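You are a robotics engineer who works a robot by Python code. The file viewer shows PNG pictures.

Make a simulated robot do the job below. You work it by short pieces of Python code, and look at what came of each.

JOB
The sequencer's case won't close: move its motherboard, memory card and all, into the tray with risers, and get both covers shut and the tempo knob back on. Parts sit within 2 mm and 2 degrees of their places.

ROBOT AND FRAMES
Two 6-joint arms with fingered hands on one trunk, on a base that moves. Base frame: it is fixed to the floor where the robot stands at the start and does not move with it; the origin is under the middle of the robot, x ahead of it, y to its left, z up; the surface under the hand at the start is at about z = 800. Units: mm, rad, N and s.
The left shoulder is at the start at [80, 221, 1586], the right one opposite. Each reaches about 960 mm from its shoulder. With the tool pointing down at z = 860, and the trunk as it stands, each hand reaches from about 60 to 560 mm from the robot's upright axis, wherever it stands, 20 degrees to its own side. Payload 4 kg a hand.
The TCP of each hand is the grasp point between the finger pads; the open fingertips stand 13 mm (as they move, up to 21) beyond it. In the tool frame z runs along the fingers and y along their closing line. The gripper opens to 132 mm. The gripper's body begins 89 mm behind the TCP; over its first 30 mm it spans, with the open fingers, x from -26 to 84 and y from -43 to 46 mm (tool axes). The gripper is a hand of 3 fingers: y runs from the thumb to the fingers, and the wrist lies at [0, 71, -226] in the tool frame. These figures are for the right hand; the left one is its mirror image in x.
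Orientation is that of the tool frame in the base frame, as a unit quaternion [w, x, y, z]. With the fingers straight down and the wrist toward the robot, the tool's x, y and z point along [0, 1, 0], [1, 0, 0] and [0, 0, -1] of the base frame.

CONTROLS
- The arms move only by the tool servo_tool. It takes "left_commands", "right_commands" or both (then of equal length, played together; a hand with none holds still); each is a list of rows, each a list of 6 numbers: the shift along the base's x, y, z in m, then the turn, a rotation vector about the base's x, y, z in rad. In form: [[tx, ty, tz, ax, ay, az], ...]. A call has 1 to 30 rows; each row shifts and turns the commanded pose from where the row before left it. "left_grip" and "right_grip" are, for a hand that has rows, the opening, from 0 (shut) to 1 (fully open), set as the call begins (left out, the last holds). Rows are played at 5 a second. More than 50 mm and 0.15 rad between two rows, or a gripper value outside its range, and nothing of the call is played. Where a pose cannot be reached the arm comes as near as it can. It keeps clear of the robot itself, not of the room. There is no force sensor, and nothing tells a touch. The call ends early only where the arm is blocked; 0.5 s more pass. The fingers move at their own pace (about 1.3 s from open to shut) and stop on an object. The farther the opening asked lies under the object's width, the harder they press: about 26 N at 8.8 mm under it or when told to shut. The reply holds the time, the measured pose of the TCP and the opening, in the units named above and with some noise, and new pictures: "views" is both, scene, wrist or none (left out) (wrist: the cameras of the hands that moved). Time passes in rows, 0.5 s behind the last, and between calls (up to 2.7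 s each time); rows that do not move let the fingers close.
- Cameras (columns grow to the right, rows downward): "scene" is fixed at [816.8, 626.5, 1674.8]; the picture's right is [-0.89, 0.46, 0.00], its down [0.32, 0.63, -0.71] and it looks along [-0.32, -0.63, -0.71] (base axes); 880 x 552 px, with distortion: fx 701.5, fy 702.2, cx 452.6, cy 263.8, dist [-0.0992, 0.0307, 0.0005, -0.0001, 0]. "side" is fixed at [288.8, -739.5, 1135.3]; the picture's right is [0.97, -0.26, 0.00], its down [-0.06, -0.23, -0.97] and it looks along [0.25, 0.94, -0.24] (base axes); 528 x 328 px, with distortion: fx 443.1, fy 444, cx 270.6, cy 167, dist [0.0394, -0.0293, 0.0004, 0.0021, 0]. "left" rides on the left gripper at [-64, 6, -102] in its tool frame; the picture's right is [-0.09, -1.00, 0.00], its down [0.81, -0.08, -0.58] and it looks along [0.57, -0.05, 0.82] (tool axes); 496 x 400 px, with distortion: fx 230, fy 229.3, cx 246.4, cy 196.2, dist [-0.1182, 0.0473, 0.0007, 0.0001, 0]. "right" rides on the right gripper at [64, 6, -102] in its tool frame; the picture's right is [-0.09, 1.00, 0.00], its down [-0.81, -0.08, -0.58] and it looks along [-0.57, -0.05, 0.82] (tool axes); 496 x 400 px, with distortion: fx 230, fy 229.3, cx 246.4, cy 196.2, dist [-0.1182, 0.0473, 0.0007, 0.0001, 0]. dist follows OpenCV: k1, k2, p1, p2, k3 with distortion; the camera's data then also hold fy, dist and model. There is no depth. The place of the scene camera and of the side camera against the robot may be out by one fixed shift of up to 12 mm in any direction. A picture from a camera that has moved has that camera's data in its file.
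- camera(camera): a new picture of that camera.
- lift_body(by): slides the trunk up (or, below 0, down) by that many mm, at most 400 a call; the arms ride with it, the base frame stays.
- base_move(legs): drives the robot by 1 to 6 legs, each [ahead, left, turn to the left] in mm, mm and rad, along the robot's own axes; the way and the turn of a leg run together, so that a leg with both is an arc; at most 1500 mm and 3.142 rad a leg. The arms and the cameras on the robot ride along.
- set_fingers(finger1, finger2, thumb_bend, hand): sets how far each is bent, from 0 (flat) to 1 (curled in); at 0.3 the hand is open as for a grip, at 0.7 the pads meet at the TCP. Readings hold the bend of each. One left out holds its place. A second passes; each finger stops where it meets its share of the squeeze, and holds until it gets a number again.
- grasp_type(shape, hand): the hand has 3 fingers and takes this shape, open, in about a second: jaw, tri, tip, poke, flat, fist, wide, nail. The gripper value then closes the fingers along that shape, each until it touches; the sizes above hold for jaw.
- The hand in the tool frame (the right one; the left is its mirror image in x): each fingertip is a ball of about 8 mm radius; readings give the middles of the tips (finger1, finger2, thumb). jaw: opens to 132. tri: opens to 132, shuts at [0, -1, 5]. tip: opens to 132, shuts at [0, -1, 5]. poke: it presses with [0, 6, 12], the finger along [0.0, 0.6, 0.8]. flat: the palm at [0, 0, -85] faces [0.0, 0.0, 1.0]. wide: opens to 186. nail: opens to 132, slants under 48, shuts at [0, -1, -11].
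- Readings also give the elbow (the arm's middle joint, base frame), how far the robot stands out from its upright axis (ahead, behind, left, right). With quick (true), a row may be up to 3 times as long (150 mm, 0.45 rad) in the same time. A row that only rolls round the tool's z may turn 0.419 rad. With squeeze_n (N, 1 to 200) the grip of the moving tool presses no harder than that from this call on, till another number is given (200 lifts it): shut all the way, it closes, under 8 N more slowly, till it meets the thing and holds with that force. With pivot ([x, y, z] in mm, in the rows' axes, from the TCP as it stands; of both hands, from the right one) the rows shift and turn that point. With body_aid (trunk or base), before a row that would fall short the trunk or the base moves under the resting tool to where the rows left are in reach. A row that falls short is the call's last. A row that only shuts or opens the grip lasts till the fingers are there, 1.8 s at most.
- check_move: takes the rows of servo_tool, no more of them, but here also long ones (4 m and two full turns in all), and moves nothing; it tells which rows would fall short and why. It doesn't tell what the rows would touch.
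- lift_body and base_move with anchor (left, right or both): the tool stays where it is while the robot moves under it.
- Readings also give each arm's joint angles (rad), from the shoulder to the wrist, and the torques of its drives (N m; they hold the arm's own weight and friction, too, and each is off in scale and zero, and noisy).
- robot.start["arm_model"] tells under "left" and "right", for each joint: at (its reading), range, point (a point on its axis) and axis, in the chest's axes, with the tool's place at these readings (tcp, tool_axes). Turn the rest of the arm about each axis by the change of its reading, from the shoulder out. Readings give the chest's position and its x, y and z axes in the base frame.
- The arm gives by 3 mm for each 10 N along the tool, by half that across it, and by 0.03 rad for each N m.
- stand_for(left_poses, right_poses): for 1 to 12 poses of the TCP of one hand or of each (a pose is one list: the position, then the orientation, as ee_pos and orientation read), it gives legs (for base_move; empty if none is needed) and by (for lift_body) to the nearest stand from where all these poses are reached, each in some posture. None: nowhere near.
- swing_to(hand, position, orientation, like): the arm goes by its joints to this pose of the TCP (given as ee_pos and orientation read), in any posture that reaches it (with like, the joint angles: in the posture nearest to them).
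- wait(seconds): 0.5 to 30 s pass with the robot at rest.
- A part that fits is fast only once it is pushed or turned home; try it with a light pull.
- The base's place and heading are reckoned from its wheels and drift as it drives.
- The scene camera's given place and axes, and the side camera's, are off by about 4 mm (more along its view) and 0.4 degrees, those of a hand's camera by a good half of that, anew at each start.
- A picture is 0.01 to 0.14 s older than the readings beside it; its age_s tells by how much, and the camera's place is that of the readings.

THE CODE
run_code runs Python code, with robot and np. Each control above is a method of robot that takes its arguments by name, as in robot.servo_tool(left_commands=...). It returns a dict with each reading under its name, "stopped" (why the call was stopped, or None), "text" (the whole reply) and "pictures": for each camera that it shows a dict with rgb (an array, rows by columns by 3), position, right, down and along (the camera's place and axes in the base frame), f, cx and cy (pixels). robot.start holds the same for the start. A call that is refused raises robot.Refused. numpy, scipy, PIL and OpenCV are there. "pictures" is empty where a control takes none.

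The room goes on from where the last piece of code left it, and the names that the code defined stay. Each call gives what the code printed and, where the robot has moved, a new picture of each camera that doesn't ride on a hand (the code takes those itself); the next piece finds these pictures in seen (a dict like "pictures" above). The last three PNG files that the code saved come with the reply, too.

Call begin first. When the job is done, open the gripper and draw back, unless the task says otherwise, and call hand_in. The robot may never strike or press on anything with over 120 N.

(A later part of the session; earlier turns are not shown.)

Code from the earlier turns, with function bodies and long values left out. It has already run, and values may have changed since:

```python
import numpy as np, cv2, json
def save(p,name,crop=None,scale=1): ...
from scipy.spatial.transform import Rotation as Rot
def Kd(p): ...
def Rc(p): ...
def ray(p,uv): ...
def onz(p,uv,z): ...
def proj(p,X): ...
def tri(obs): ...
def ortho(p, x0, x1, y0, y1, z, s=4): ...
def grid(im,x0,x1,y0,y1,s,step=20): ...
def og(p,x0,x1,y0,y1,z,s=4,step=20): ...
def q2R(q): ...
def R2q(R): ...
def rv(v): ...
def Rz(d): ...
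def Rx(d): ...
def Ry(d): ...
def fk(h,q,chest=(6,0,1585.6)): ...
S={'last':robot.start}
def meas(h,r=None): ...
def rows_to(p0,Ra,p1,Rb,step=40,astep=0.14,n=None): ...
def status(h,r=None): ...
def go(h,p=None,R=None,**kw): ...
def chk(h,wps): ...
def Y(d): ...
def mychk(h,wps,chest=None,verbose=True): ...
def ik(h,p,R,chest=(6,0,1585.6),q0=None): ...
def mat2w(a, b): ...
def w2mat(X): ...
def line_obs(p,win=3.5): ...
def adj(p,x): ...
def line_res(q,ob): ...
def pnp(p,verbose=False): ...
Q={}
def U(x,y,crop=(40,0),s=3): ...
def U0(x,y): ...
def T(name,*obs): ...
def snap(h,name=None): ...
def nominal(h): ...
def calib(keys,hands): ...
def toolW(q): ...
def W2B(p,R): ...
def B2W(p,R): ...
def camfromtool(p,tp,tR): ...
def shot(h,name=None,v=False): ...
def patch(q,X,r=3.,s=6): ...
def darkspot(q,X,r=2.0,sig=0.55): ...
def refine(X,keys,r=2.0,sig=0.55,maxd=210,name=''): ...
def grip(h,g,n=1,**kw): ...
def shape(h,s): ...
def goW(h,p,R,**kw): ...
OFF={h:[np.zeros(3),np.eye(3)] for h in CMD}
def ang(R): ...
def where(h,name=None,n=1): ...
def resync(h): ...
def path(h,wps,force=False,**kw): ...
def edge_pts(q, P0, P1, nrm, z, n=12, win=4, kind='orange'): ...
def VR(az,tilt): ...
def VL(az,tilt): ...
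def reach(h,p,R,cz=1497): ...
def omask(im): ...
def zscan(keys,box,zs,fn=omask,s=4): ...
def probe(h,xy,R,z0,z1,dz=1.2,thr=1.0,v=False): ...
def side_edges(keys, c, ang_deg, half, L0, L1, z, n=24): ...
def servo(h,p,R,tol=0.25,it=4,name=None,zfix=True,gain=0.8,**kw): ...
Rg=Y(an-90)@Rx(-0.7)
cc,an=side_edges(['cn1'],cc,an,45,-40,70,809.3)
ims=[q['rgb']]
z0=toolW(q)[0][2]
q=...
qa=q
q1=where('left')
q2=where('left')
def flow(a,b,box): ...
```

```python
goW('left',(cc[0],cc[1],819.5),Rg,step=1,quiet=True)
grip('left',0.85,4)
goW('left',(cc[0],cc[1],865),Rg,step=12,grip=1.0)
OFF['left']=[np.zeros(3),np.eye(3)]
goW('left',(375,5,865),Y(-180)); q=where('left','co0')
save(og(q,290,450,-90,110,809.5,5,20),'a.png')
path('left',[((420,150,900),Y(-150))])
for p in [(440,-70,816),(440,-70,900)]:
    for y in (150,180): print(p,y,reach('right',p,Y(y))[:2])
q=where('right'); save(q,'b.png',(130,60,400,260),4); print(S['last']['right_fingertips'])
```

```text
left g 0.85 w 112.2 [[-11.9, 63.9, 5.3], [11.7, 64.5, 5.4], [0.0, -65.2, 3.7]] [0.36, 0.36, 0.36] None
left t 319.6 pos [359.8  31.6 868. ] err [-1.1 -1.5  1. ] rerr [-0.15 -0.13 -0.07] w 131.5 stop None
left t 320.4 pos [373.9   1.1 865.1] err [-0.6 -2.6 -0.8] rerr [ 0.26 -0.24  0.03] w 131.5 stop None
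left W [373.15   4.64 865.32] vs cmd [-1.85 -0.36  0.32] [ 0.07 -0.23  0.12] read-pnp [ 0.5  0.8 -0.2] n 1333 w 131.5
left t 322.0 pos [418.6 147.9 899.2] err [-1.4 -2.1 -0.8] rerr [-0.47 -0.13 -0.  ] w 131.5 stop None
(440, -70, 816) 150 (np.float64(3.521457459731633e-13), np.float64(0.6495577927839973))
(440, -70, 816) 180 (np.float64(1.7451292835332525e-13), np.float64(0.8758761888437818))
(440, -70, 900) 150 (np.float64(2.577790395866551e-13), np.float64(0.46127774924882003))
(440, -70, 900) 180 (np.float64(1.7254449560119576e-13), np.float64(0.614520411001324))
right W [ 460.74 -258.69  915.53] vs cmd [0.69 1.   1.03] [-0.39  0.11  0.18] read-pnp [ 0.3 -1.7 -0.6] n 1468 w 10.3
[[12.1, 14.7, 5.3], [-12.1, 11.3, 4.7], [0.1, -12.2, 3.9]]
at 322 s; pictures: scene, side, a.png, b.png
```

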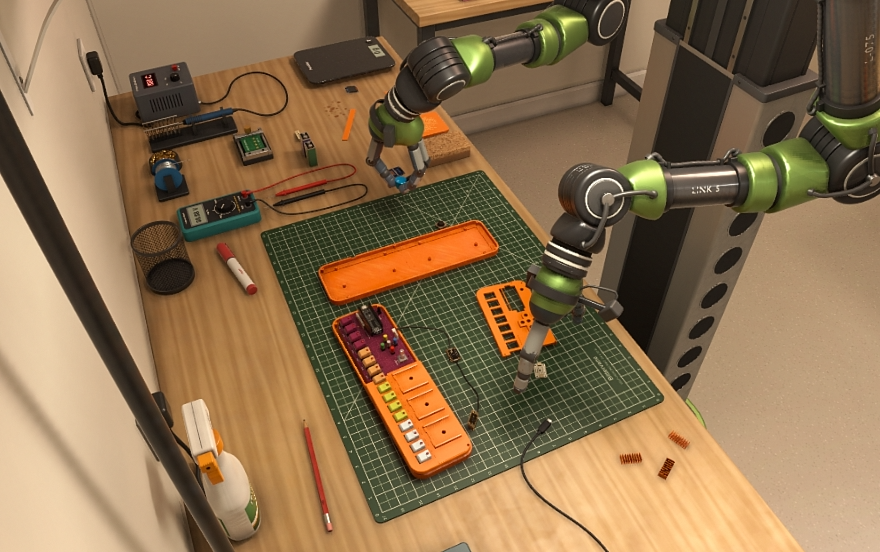

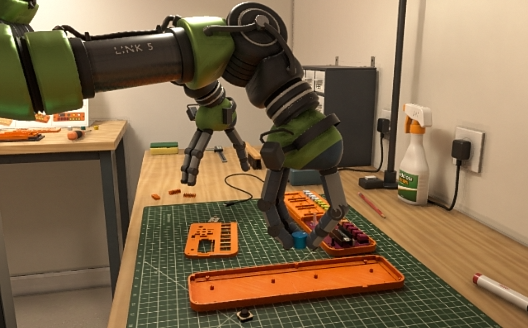

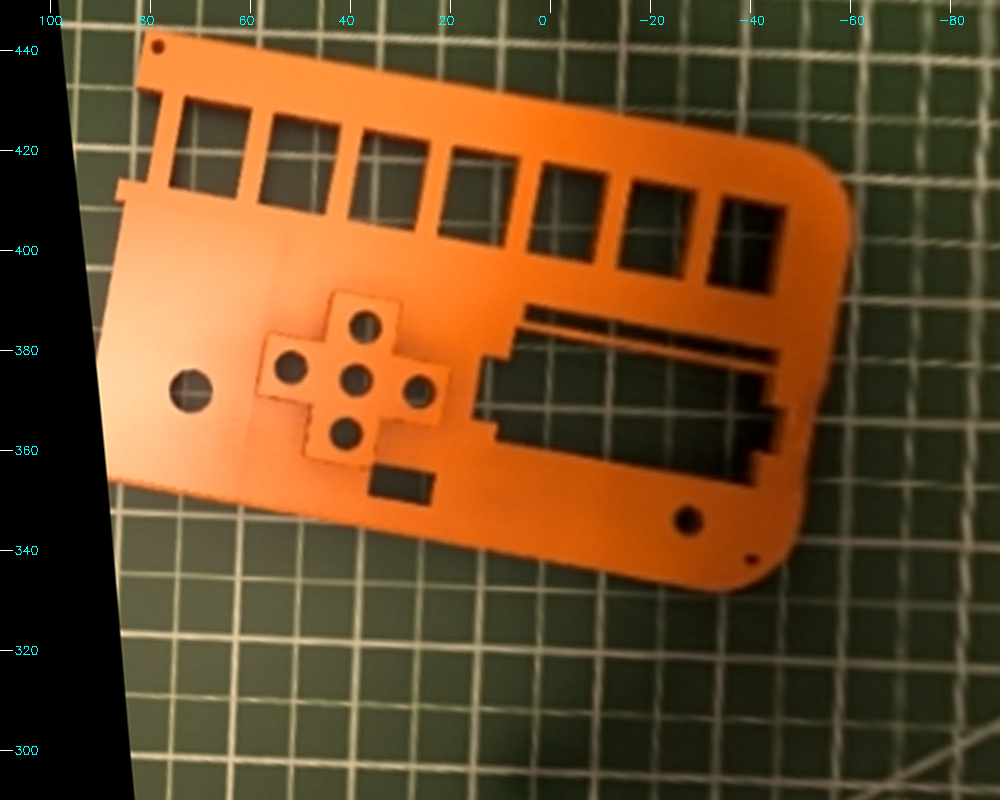

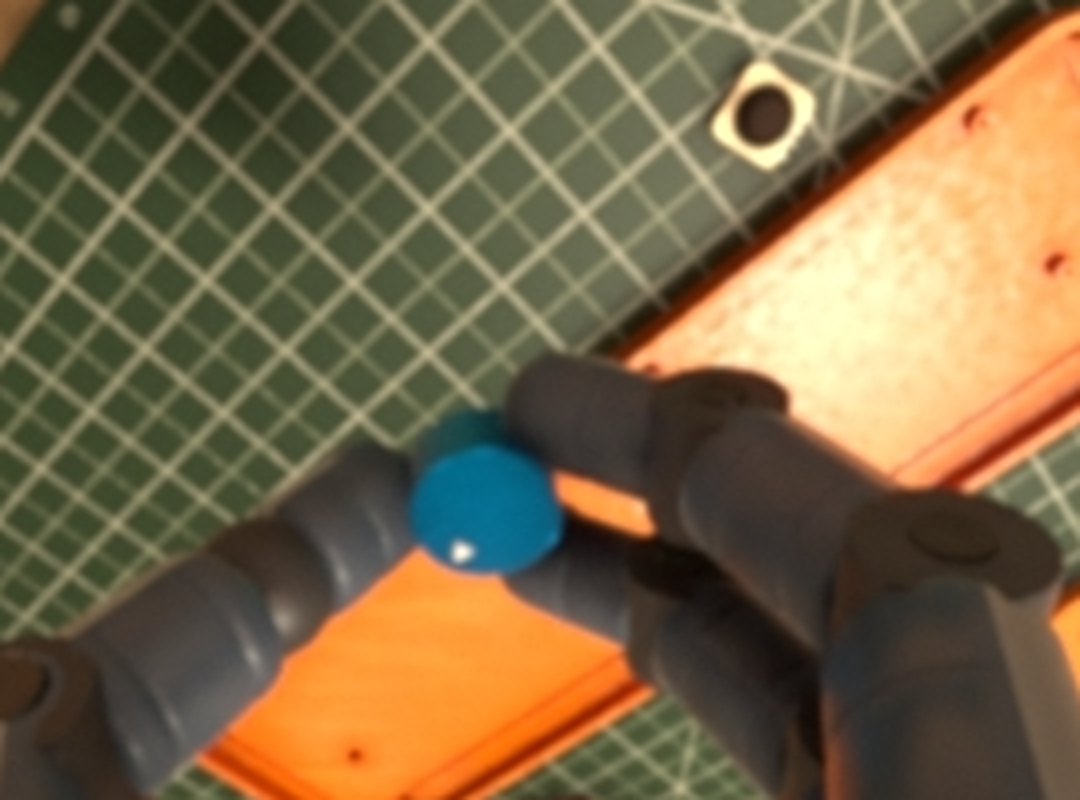

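```python
r=robot.lift_body(by=70,anchor='both'); S['last']=r; status('left'); status('right')
cc,an=side_edges(['co0'],(390,20),-100,45,-50,55,809.3)
def ends(keys,cc,an,L0,L1,z,span=(-25,10)):
    a=np.array([np.cos(np.radians(an)),np.sin(np.radians(an))]); b=np.array([-a[1],a[0]]); out=[]
    for L,sg in ((L0,-1),(L1,1)):
        pts=[edge_pts(Q[k],cc+a*L+b*span[0],cc+a*L+b*span[1],sg*a,z,12,win=6) for k in keys]; pts=[p for p in pts if len(p)]
        v=np.median((np.vstack(pts)-cc)@a) if pts else np.nan; out.append(v)
    print('ends',np.round(out,2)); return out
path('left',[((400,60,880),Y(-100))])
shape('left','wide')
OFF['left']=[np.zeros(3),np.eye(3)]
q=servo('left',(392,15,850),Y(-100),name='co1')
cc,an=side_edges(['co1'],cc,an,45,-50,55,809.3)
e=ends(['co1','co0'],cc,an,-67,75,809.3)
save(q,'a.png',None,2.5)
```

```text
left t 323.9 pos [418.  149.  897.9] err [-2.  -1.  -2.1] rerr [-0.16 -0.04 -0.  ] w 131.5 stop None
right t 323.9 pos [ 462.  -259.3  914.2] err [ 2.   0.7 -0.8] rerr [-0.46 -0.09 -0.2 ] w 10.3 stop None
 side 1 24 off 43.23 ang -100.36
centre [388.06  20.34] ang -100.36
left t 325.9 pos [399.2  56.4 878.4] err [-0.8 -3.6 -1.6] rerr [ 0.69 -0.06  0.02] w 131.5 stop None
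left wide 180.7 [[-11.4, 101.7, -12.5], [12.5, 99.2, -10.3], [-0.2, -100.5, -11.7]] [0.03, 0.06, 0.27]
left at [391.76  15.77 849.97] err [ 0.24 -0.77  0.03] [-0.21  0.04 -0.02] off [1.8 2.8 1.6] n 1552
 side 1 24 off 45.25 ang -100.41
 side -1 16 off -46.59 ang -99.75
centre [387.4   20.46] ang -100.08
ends [-69.    76.81]
at 331 s; pictures: scene, side, a.png
```

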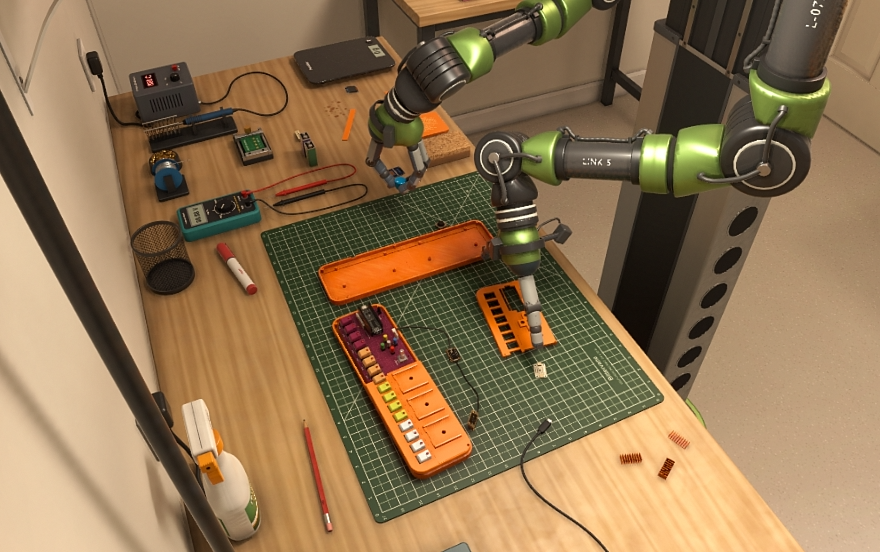

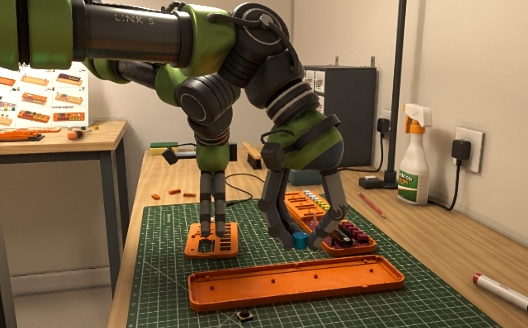

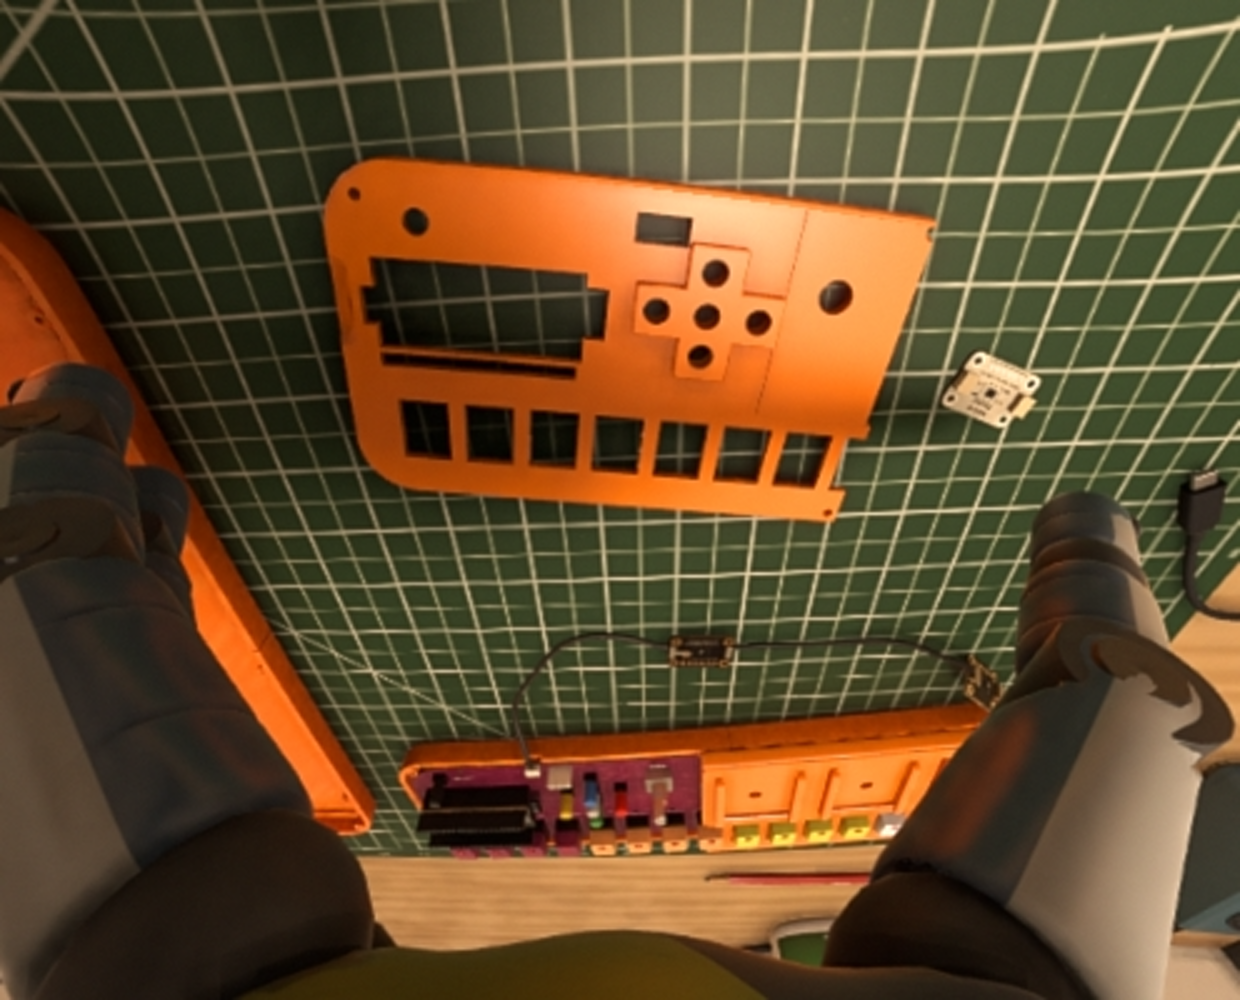

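```python
a_=np.array([np.cos(np.radians(an)),np.sin(np.radians(an))]); b_=np.array([-a_[1],a_[0]])
g0=cc+a_*(3.7+0.5)+b_*(-8)
Rg=Y(an)@Rx(-0.8)
grip('left',0.835,3)
q=servo('left',(g0[0],g0[1],824),Rg,step=10,it=5)
print(np.round(q['tips']@toolW(q)[1].T+toolW(q)[0],1))
ims=[q['rgb']]
for z in (818,813):
    goW('left',(g0[0],g0[1],z),Rg,step=3,quiet=True); q=where('left')
    if toolW(q)[0][2]-z>1.6: print('touch'); break
print(np.round(q['tips']@toolW(q)[1].T+toolW(q)[0],1))
save(q,'a.png',None,2.5)
```

```text
left g 0.83 w 154.0 [[-12.1, 85.9, -1.6], [12.5, 85.0, -0.5], [-0.2, -86.3, -3.1]] [0.2, 0.2, 0.31] None
left at [378.6   17.6  824.37] err [ 0.18  0.12 -0.37] [-0.06  0.03 -0.1 ] off [1.7 1.8 1.4] n 1257
[[351.8 -64.9 827.1]
 [375.1 -68.  827.6]
 [392.8 103.8 825.7]]
left W [379.26  17.42 818.44] vs cmd [ 0.47 -0.31  0.44] [ 0.03 -0.03  0.08] read-pnp [ 0.9  0.6 -0.2] n 1157 w 154.3
left W [378.79  17.99 812.5 ] vs cmd [-0.    0.26 -0.5 ] [ 0.05 -0.02  0.1 ] read-pnp [ 0.4 -0.1 -0.4] n 1062 w 154.3
[[352.  -64.5 815.2]
 [375.3 -67.6 815.7]
 [393.  104.1 813.9]]
at 339 s; pictures: scene, side, a.png
```

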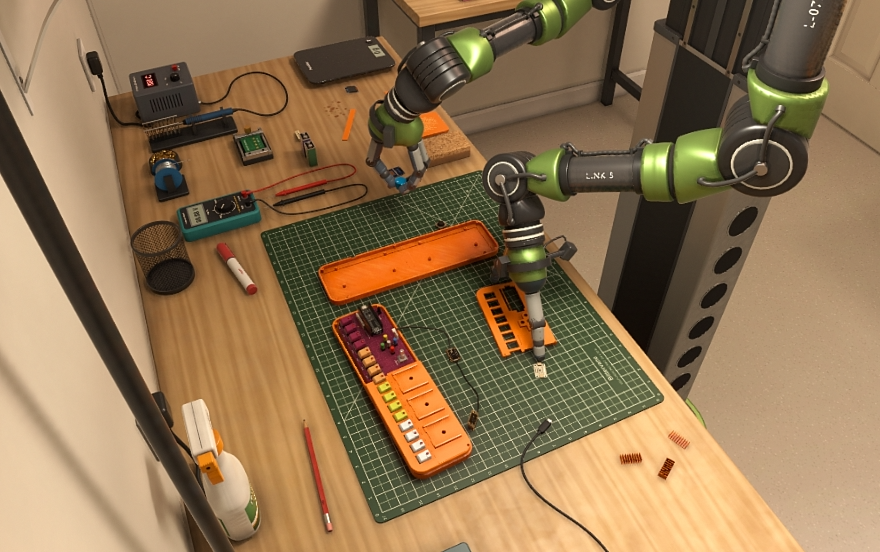

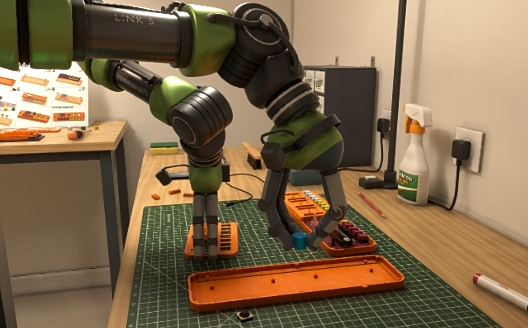

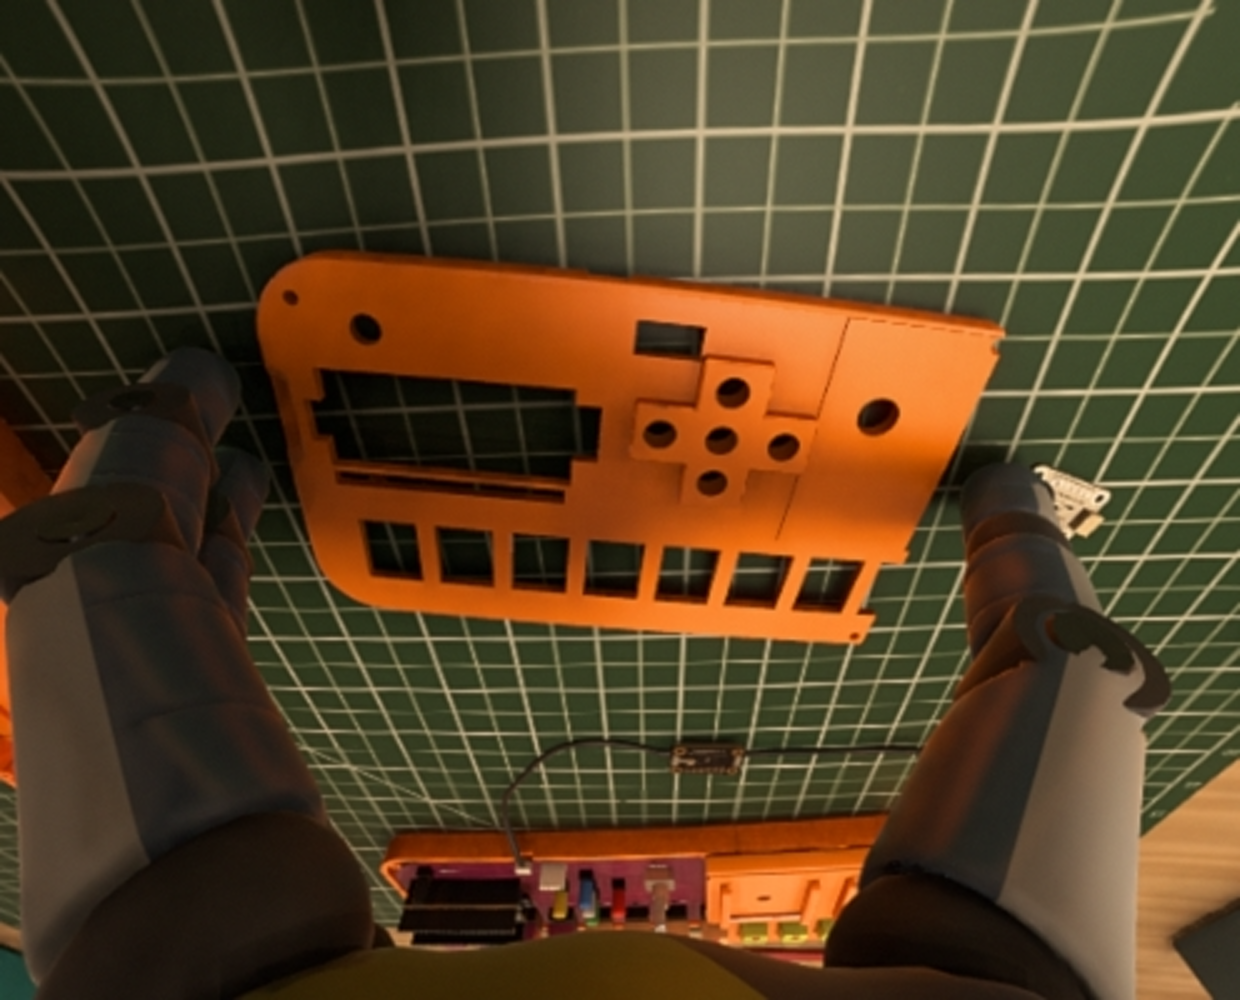

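```python
Rg=Y(an)@Rx(-0.15)
goW('left',(g0[0],g0[1],813),Rg,quiet=True)
grip('left',0.80,3); 
for z in (811,809.5,808,806.8):
    goW('left',(g0[0],g0[1],z),Rg,step=3,quiet=True); q=where('left')
    if toolW(q)[0][2]-z>0.9: print('touch'); break
print(np.round(q['tips']@toolW(q)[1].T+toolW(q)[0],1))
grip('left',0.775,3,squeeze_n=6); q=where('left')
grip('left',0.75,3); qa=where('left'); zz=toolW(qa)[0][2]
goW('left',(g0[0],g0[1],zz+6),Rg,step=2,quiet=True); q1=where('left')
robot.wait(seconds=4); q2=where('left'); print(S['last']['left_fingertips'])
for b in [(125,115,165,145),(330,150,370,180),(240,215,340,250)]: print(flow(qa,q1,b),flow(q1,q2,b))
save(np.vstack([x['rgb'][80:280,50:440] for x in (qa,q2)]),'a.png',None,3)
```

```text
left g 0.80 w 149.5 [[-11.2, 81.3, -0.9], [12.1, 82.6, 1.5], [0.0, -81.9, 0.0]] [0.22, 0.22, 0.31] None
left W [378.63  17.42 810.71] vs cmd [-0.16 -0.31 -0.29] [0.19 0.32 0.11] read-pnp [ 0.5 -0.1  0.1] n 1021 w 150.3
left W [378.48  17.58 809.75] vs cmd [-0.31 -0.15  0.25] [0.12 0.32 0.13] read-pnp [ 0.7  0.5 -0.4] n 1012 w 150.4
left W [378.42  17.3  808.99] vs cmd [-0.36 -0.43  0.99] [0.21 0.28 0.13] read-pnp [ 0.8  0.9 -0.1] n 1020 w 147.1
touch
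[[352.4 -61.1 808.7]
 [375.7 -65.9 809.5]
 [392.7  99.2 810.2]]
left g 0.78 w 143.9 [[-12.7, 80.8, 1.3], [12.1, 80.5, 1.1], [1.0, -80.4, 1.5]] [0.24, 0.24, 0.3] None
left W [378.57  17.77 810.17] vs cmd [-0.21  0.04  2.17] [0.37 0.21 0.11] read-pnp [ 0.6 -0.3  0.5] n 1027 w 144.0
left g 0.75 w 144.9 [[-12.2, 81.0, 1.3], [11.5, 81.4, 2.8], [-0.5, -78.8, 1.3]] [0.25, 0.24, 0.31] None
left W [378.6   17.84 810.48] vs cmd [-0.18  0.12  2.48] [0.45 0.16 0.11] read-pnp [ 0.7 -0.3  0.5] n 1028 w 144.9
left W [378.51  17.41 816.02] vs cmd [-0.28 -0.32 -0.47] [0.19 0.34 0.11] read-pnp [-0.7  0.3 -0.5] n 1071 w 141.6
left W [378.54  17.39 815.96] vs cmd [-0.25 -0.33 -0.53] [0.2  0.33 0.11] read-pnp [-0.7  0.2 -0.5] n 1095 w 141.8
[[-12.2, 79.3, 1.9], [11.9, 78.1, 1.4], [0.1, -77.9, 3.4]]
[ 0.52 -0.89] [ 3.3 -0.3]
None None
[-0.54 -2.82] [ 1.65 -2.02]
at 353 s; pictures: scene, side, a.png
```

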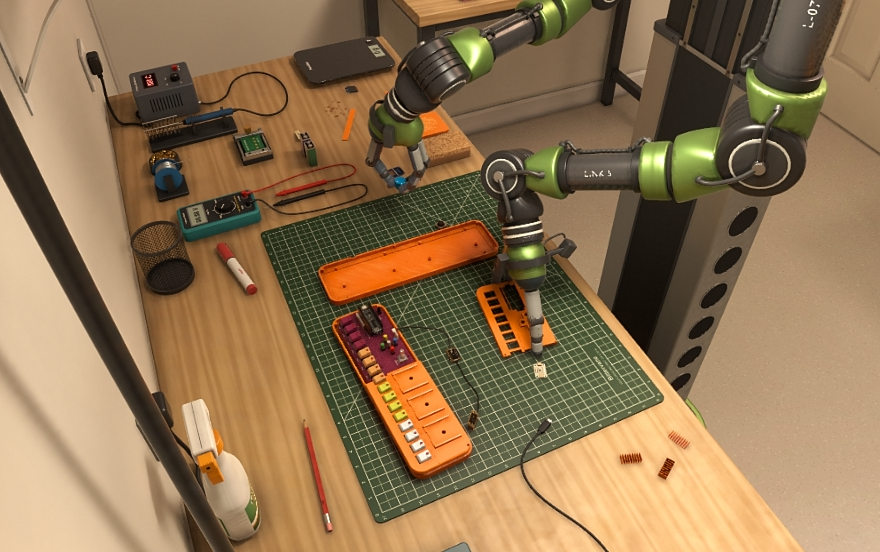

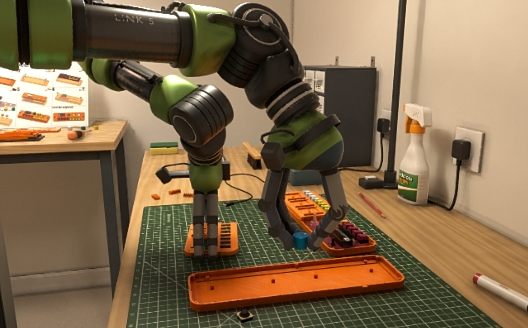

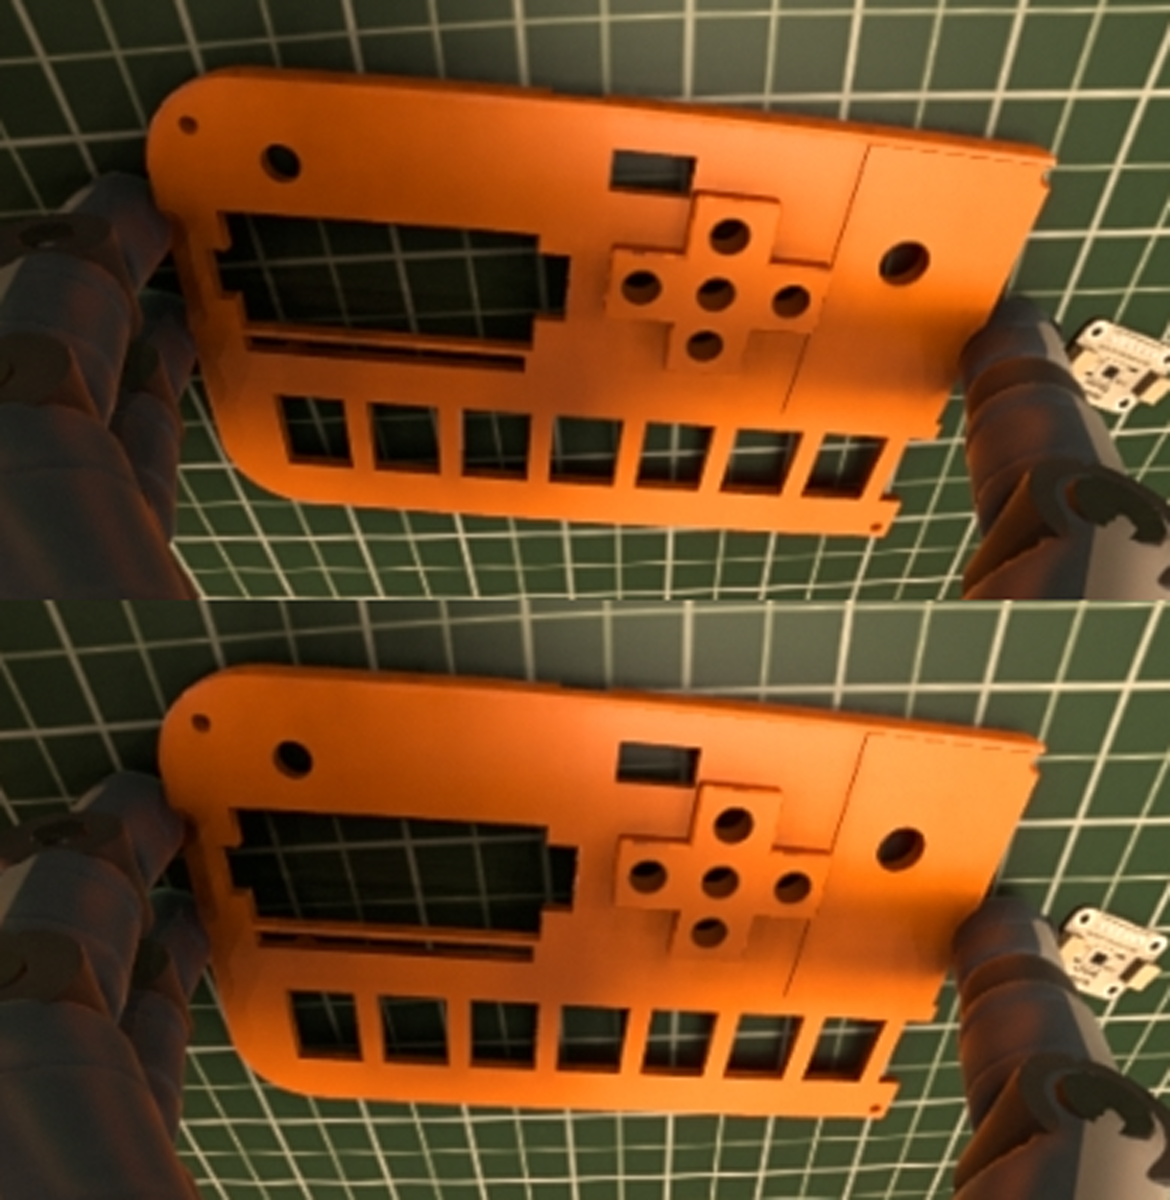

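```python
goW('left',(g0[0],g0[1],812),Rg,step=2,quiet=True)
grip('left',0.82,3); goW('left',(g0[0],g0[1],816),Rg,step=2,quiet=True); grip('left',0.86,2)
goW('left',(g0[0],g0[1],860),Rg,step=10)
OFF['left']=[np.zeros(3),np.eye(3)]
goW('left',(400,10,875),Y(-185))
q=where('left','cp0')
shape('left','nail'); grip('left',0.33,5)
def fingers(h,**kw):
    r=robot.set_fingers(hand=h,**kw); S['last']=r; print(h,kw,'w',r[h+'_grip_width'],r[h+'_fingertips'],r[h+'_bend']); return r
fingers('left',finger1=0.25,finger2=0.25)
q=where('left'); print(q['tips'])
save(q,'a.png',None,2); save(robot.camera(camera='side')['pictures']['side'],'b.png',(120,90,320,280),5)
```

```text
left g 0.82 w 153.8 [[-11.7, 83.8, -1.1], [12.7, 84.0, -0.5], [-0.3, -84.6, -2.1]] [0.21, 0.21, 0.31] None
left g 0.86 w 162.6 [[-12.0, 87.7, -4.2], [12.0, 88.6, -3.1], [-0.1, -89.2, -5.0]] [0.17, 0.17, 0.32] None
left t 359.0 pos [376.9  16.5 861.3] err [-2.9 -1.8 -1. ] rerr [-0.08  0.01  0.13] w 162.6 stop None
left t 361.8 pos [399.8   6.2 873.7] err [ 0.4 -2.7 -2.2] rerr [-0.16 -0.31  0.16] w 162.6 stop None
left W [399.28   7.74 873.28] vs cmd [-0.72 -2.26 -1.72] [-0.11 -0.28  0.18] read-pnp [ 1.3 -0.6 -0.4] n 1438 w 162.6
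left nail 130.9 [[-12.4, 74.7, 6.0], [12.0, 74.3, 4.5], [-0.3, -76.2, 3.9]] [0.3, 0.3, 0.3]
left g 0.33 w 44.1 [[-11.8, 29.5, -11.5], [12.7, 30.5, -10.3], [-0.2, -30.5, -12.4]] [0.6, 0.61, 0.48] None
left {'finger1': 0.25, 'finger2': 0.25} w 46.2 [[-12.0, 28.8, -7.0], [11.7, 28.9, -6.9], [-0.2, -30.5, -12.4]] [0.6, 0.61, 0.48]
left W [399.18   7.79 873.28] vs cmd [-0.82 -2.21 -1.72] [-0.11 -0.27  0.22] read-pnp [ 1.3 -0.6 -0.5] n 1080 w 49.5
[[-12.   31.9  -4.2]
 [ 11.5  32.1  -4.9]
 [ -0.2 -30.5 -12.4]]
at 368 s; pictures: scene, side, a.png, b.png
```

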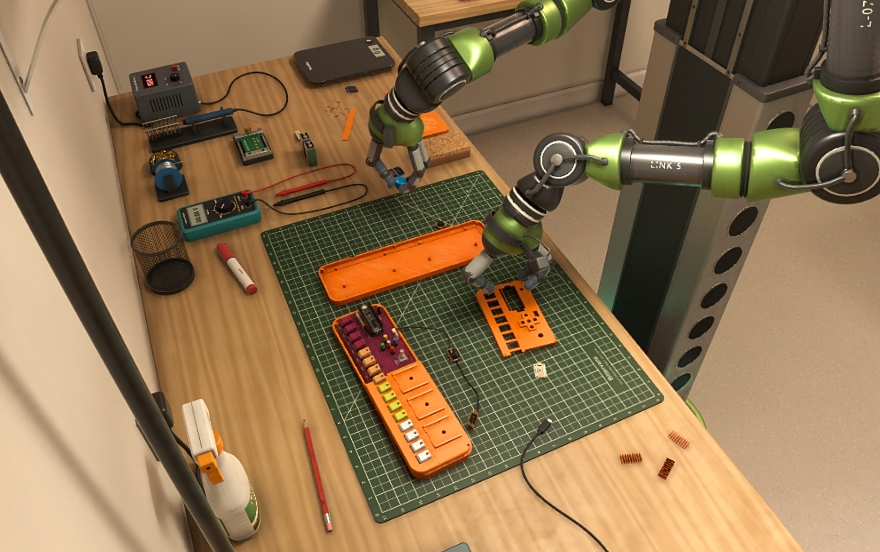

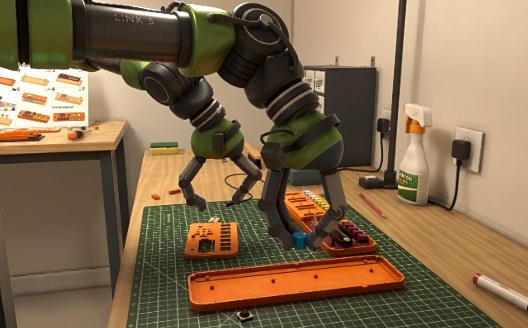

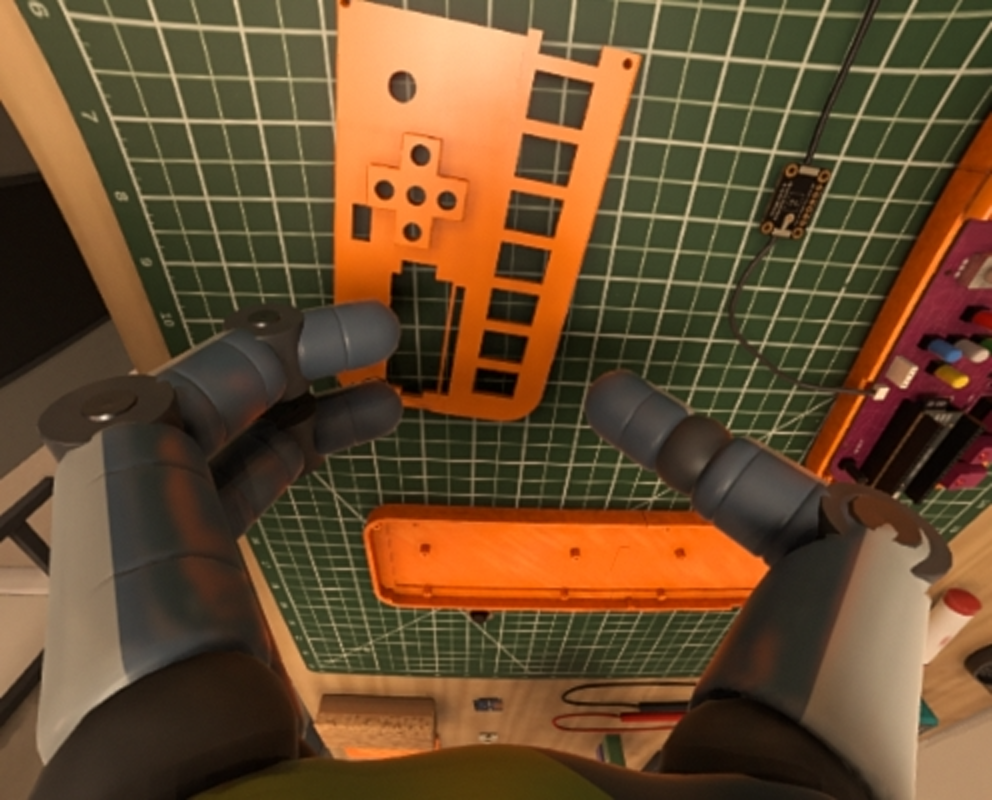

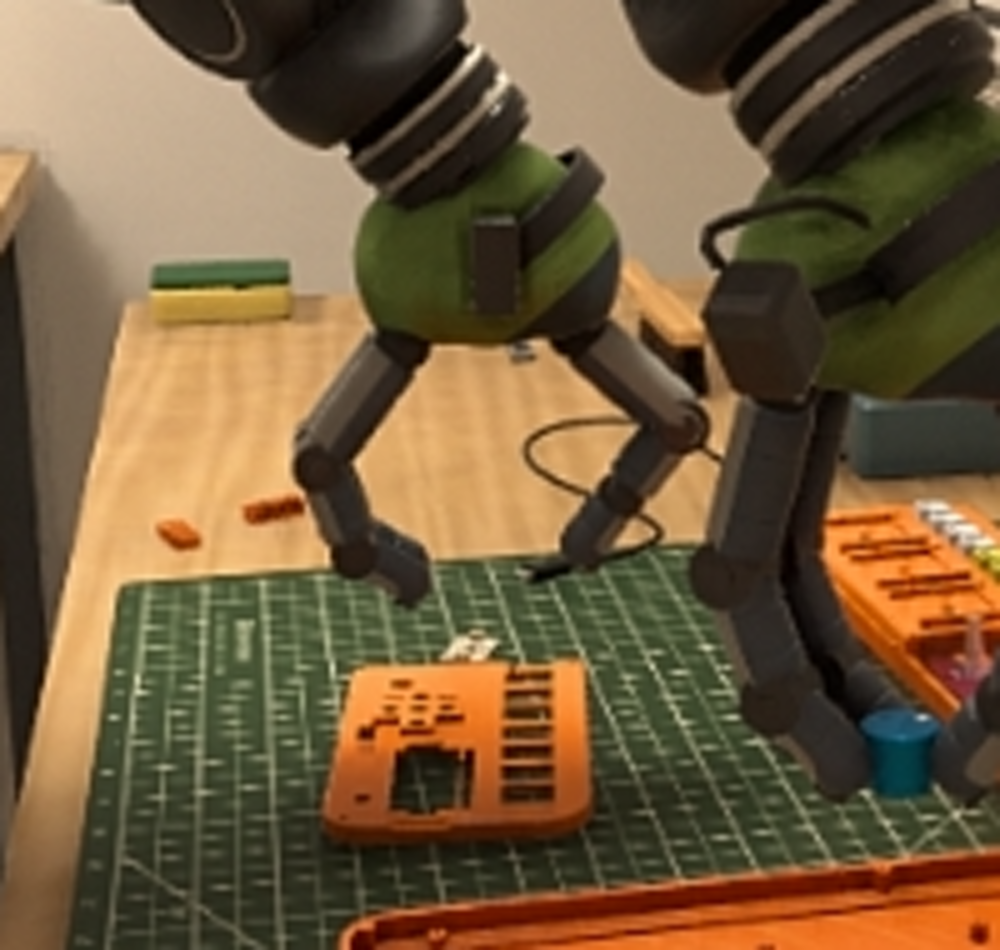

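```python
for i in range(3):
    r=robot.wait(seconds=3); S['last']=r; print(r['left_fingertips'],r['left_bend'],r['left_shape'])
save(robot.camera(camera='side')['pictures']['side'],'b.png',(120,90,320,280),5)
```

```text
[[-11.8, 46.6, 2.8], [11.8, 45.5, 3.3], [-0.2, -30.5, -12.4]] [0.48, 0.48, 0.48] fingers
[[-12.6, 59.2, 5.7], [12.3, 56.9, 5.2], [-0.2, -30.5, -12.4]] [0.39, 0.4, 0.48] fingers
[[-12.5, 65.4, 5.7], [12.5, 63.4, 5.8], [-0.2, -30.5, -12.4]] [0.35, 0.36, 0.48] fingers
at 377 s; pictures: scene, side, b.png
```

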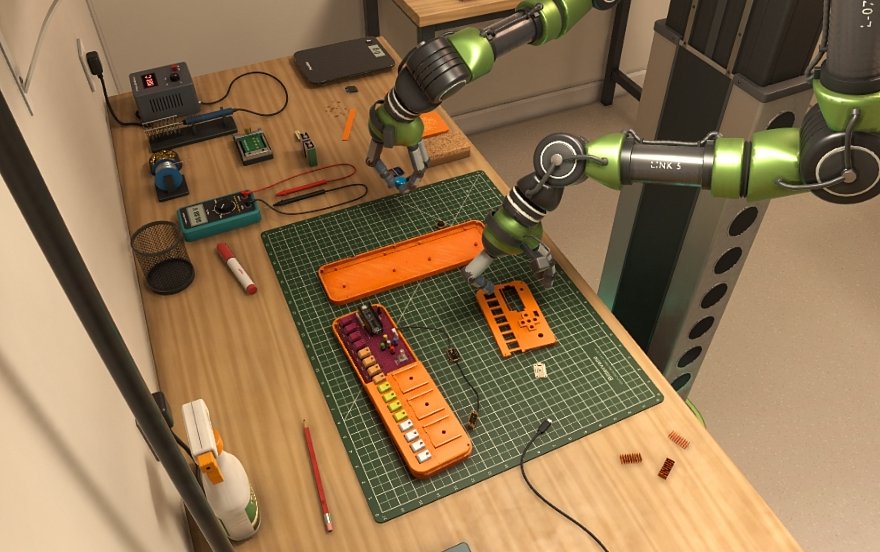

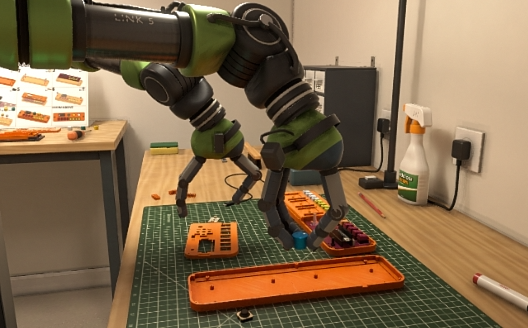

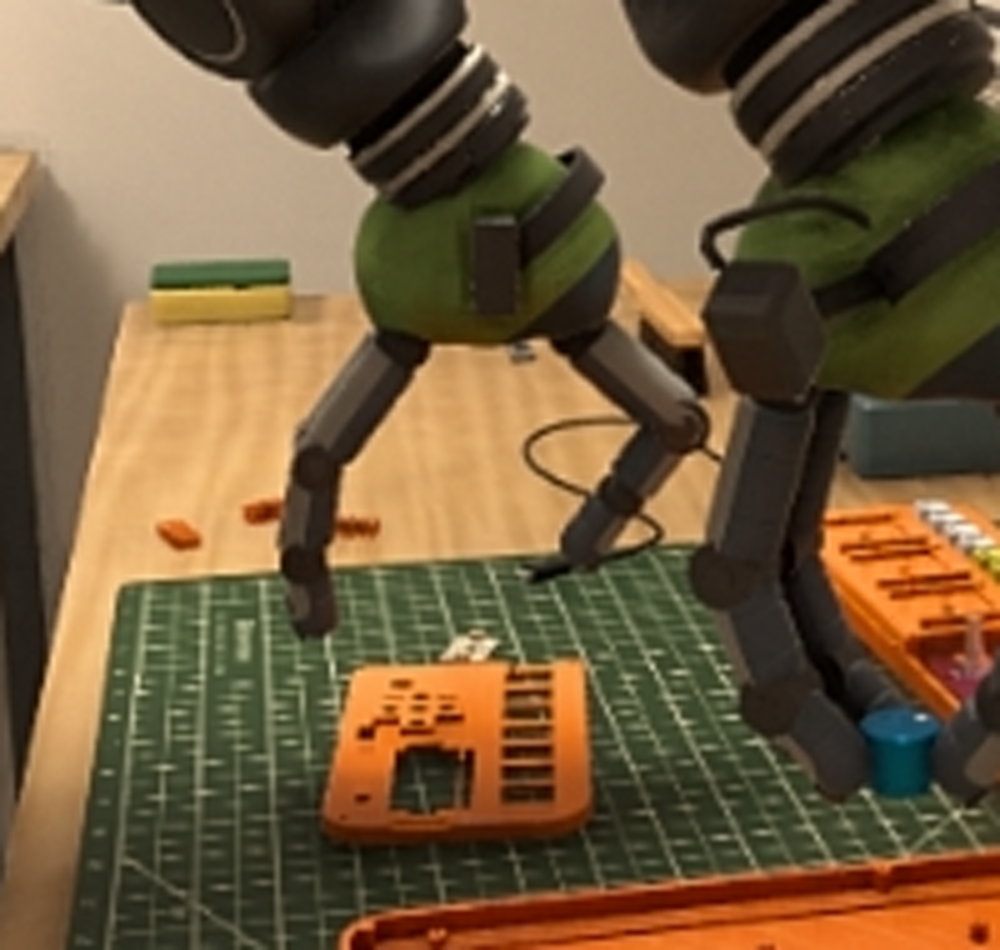

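```python
grip('left',0.6,2,squeeze_n=12)
shape('left','nail'); grip('left',0.205,6)
q=where('left','cp1')
cc,an=side_edges(['cp0'],cc,an,45,-50,55,809.3)
a_=np.array([np.cos(np.radians(an)),np.sin(np.radians(an))]); b_=np.array([-a_[1],a_[0]])
e=ends(['cp0'],cc,an,-67,75,809.3)
# cut-out near edge
pts=edge_pts(Q['cp0'],cc+a_*20-b_*23.5,cc+a_*55-b_*23.5,b_,809.5,12); print('cutout edge b',np.round((pts-cc)@b_,1))
pts=edge_pts(Q['cp0'],cc+a_*16-b_*21,cc+a_*16-b_*19.5,a_,809.5,4,win=6); print('cutout start a',np.round((pts-cc)@a_,1))
save(og(Q['cp0'],320,460,-80,100,809.5,5,20),'a.png')
```

```text
left g 0.60 w 80.7 [[-12.1, 48.4, 4.9], [11.9, 48.4, 5.6], [0.3, -49.3, 3.7]] [0.46, 0.45, 0.46] None
left nail 131.9 [[-11.8, 73.2, 4.7], [12.4, 74.0, 5.9], [0.1, -74.2, 3.7]] [0.3, 0.3, 0.3]
left g 0.20 w 26.4 [[-11.7, 22.8, -10.3], [12.0, 22.6, -9.1], [-0.1, -22.9, -12.2]] [0.67, 0.67, 0.48] None
left W [399.17   7.81 873.27] vs cmd [-0.83 -2.19 -1.73] [-0.11 -0.27  0.22] read-pnp [ 1.3 -0.6 -0.5] n 1031 w 26.4
 side 1 24 off 45.40 ang -100.17
 side -1 24 off -45.74 ang -99.85
centre [387.23  20.49] ang -100.01
ends [-68.41  76.72]
cutout edge b [-23.4 -23.3 -23.4 -23.4 -23.4 -23.3 -23.3 -23.4 -23.5 -23.3 -23.1 -23.1]
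cutout start a [13.7 13.7 13.8 13.7]
at 382 s; pictures: scene, side, a.png
```

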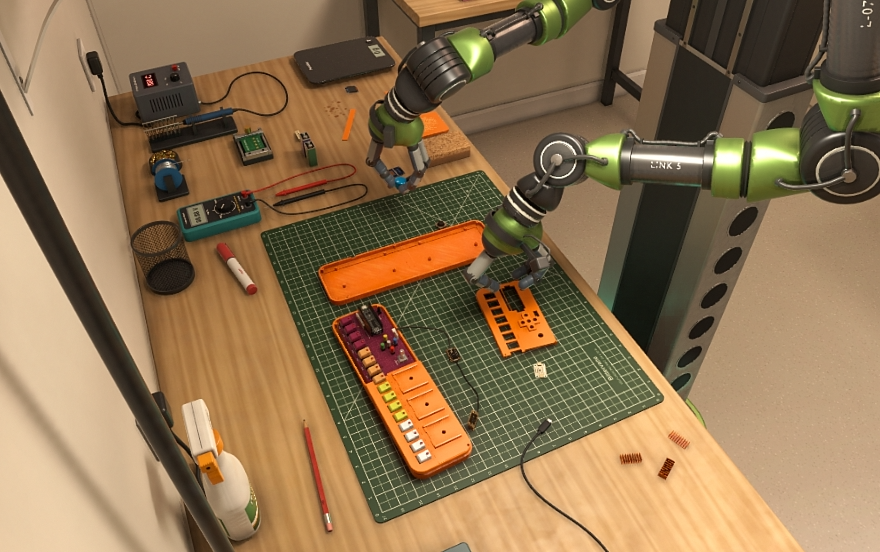

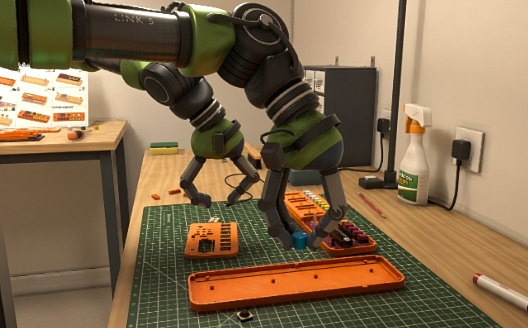

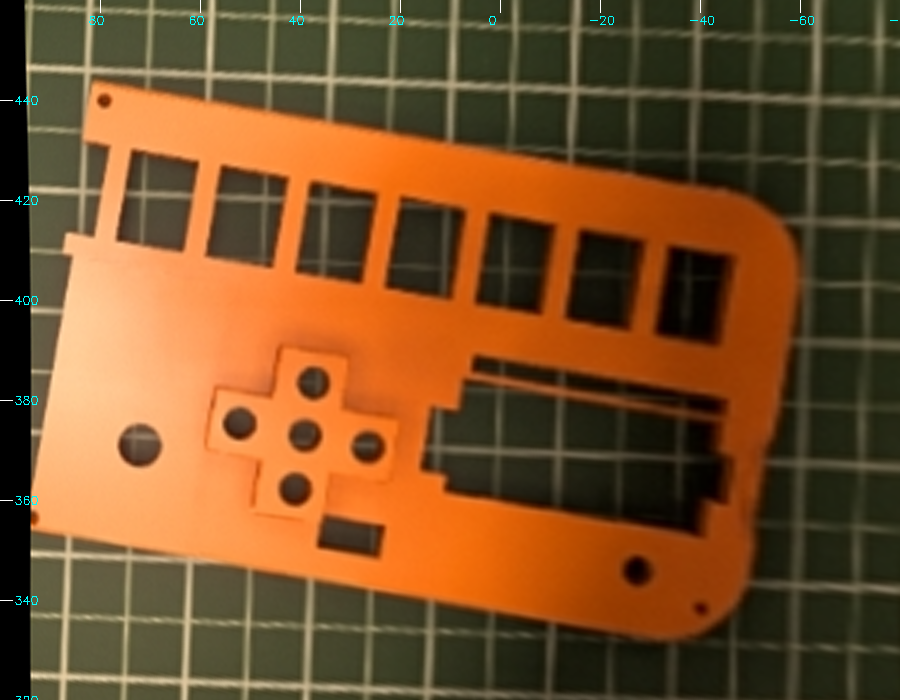

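```python
g0=cc+a_*27+b_*(-35.2); Rg=Y(an-90)
goW('left',(g0[0],g0[1],835),Rg,quiet=True)
q=servo('left',(g0[0],g0[1],815),Rg,step=8,it=5); ims=[q['rgb']]
for z in (810,807,804.5,802.5,801,799.5,798.2,797):
    goW('left',(g0[0],g0[1],z),Rg,step=3,quiet=True); q=where('left')
    if z==807: ims.append(q['rgb'])
    if toolW(q)[0][2]-z>1.3: print('touch'); break
print(np.round(q['tips']@toolW(q)[1].T+toolW(q)[0],1)); ims.append(q['rgb'])
save(np.hstack([x[60:280,130:380] for x in ims]),'a.png',None,2)
```

```text
left at [348.28   0.12 815.27] err [-0.41 -0.1  -0.27] [-0.1   0.19  0.42] off [2.3 2.6 2.1] n 871
left W [348.69   0.47 810.22] vs cmd [0.81 0.45 0.22] [ 0.07 -0.19 -0.41] read-pnp [ 0.5 -0.5 -0.9] n 842 w 26.4
left W [348.27   1.04 806.85] vs cmd [ 0.4   1.02 -0.15] [ 0.11 -0.19 -0.42] read-pnp [-0.1 -1.1 -0.7] n 805 w 26.4
left W [348.49   0.83 804.06] vs cmd [ 0.62  0.8  -0.44] [ 0.11 -0.2  -0.43] read-pnp [ 0.4 -0.7 -0.3] n 777 w 26.4
left W [348.88   1.12 801.76] vs cmd [ 1.01  1.1  -0.74] [ 0.08 -0.2  -0.42] read-pnp [ 1.  -0.6 -0.4] n 759 w 26.4
left W [348.62   0.79 800.9 ] vs cmd [ 0.75  0.77 -0.1 ] [ 0.09 -0.23 -0.43] read-pnp [ 0.4 -0.4  0.7] n 749 w 26.5
left W [348.65   0.77 800.64] vs cmd [0.78 0.75 1.14] [ 0.02 -0.31 -0.41] read-pnp [ 0.5 -0.4  0.6] n 758 w 26.7
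left W [348.7    0.56 800.16] vs cmd [0.83 0.53 1.96] [ 0.17 -0.21 -0.31] read-pnp [0.1 0.7 0.3] n 745 w 27.3
touch
[[328.3  16.1 810.4]
 [324.3  -7.2 809.1]
 [371.2  -3.5 812.4]]
at 395 s; pictures: scene, side, a.png
```

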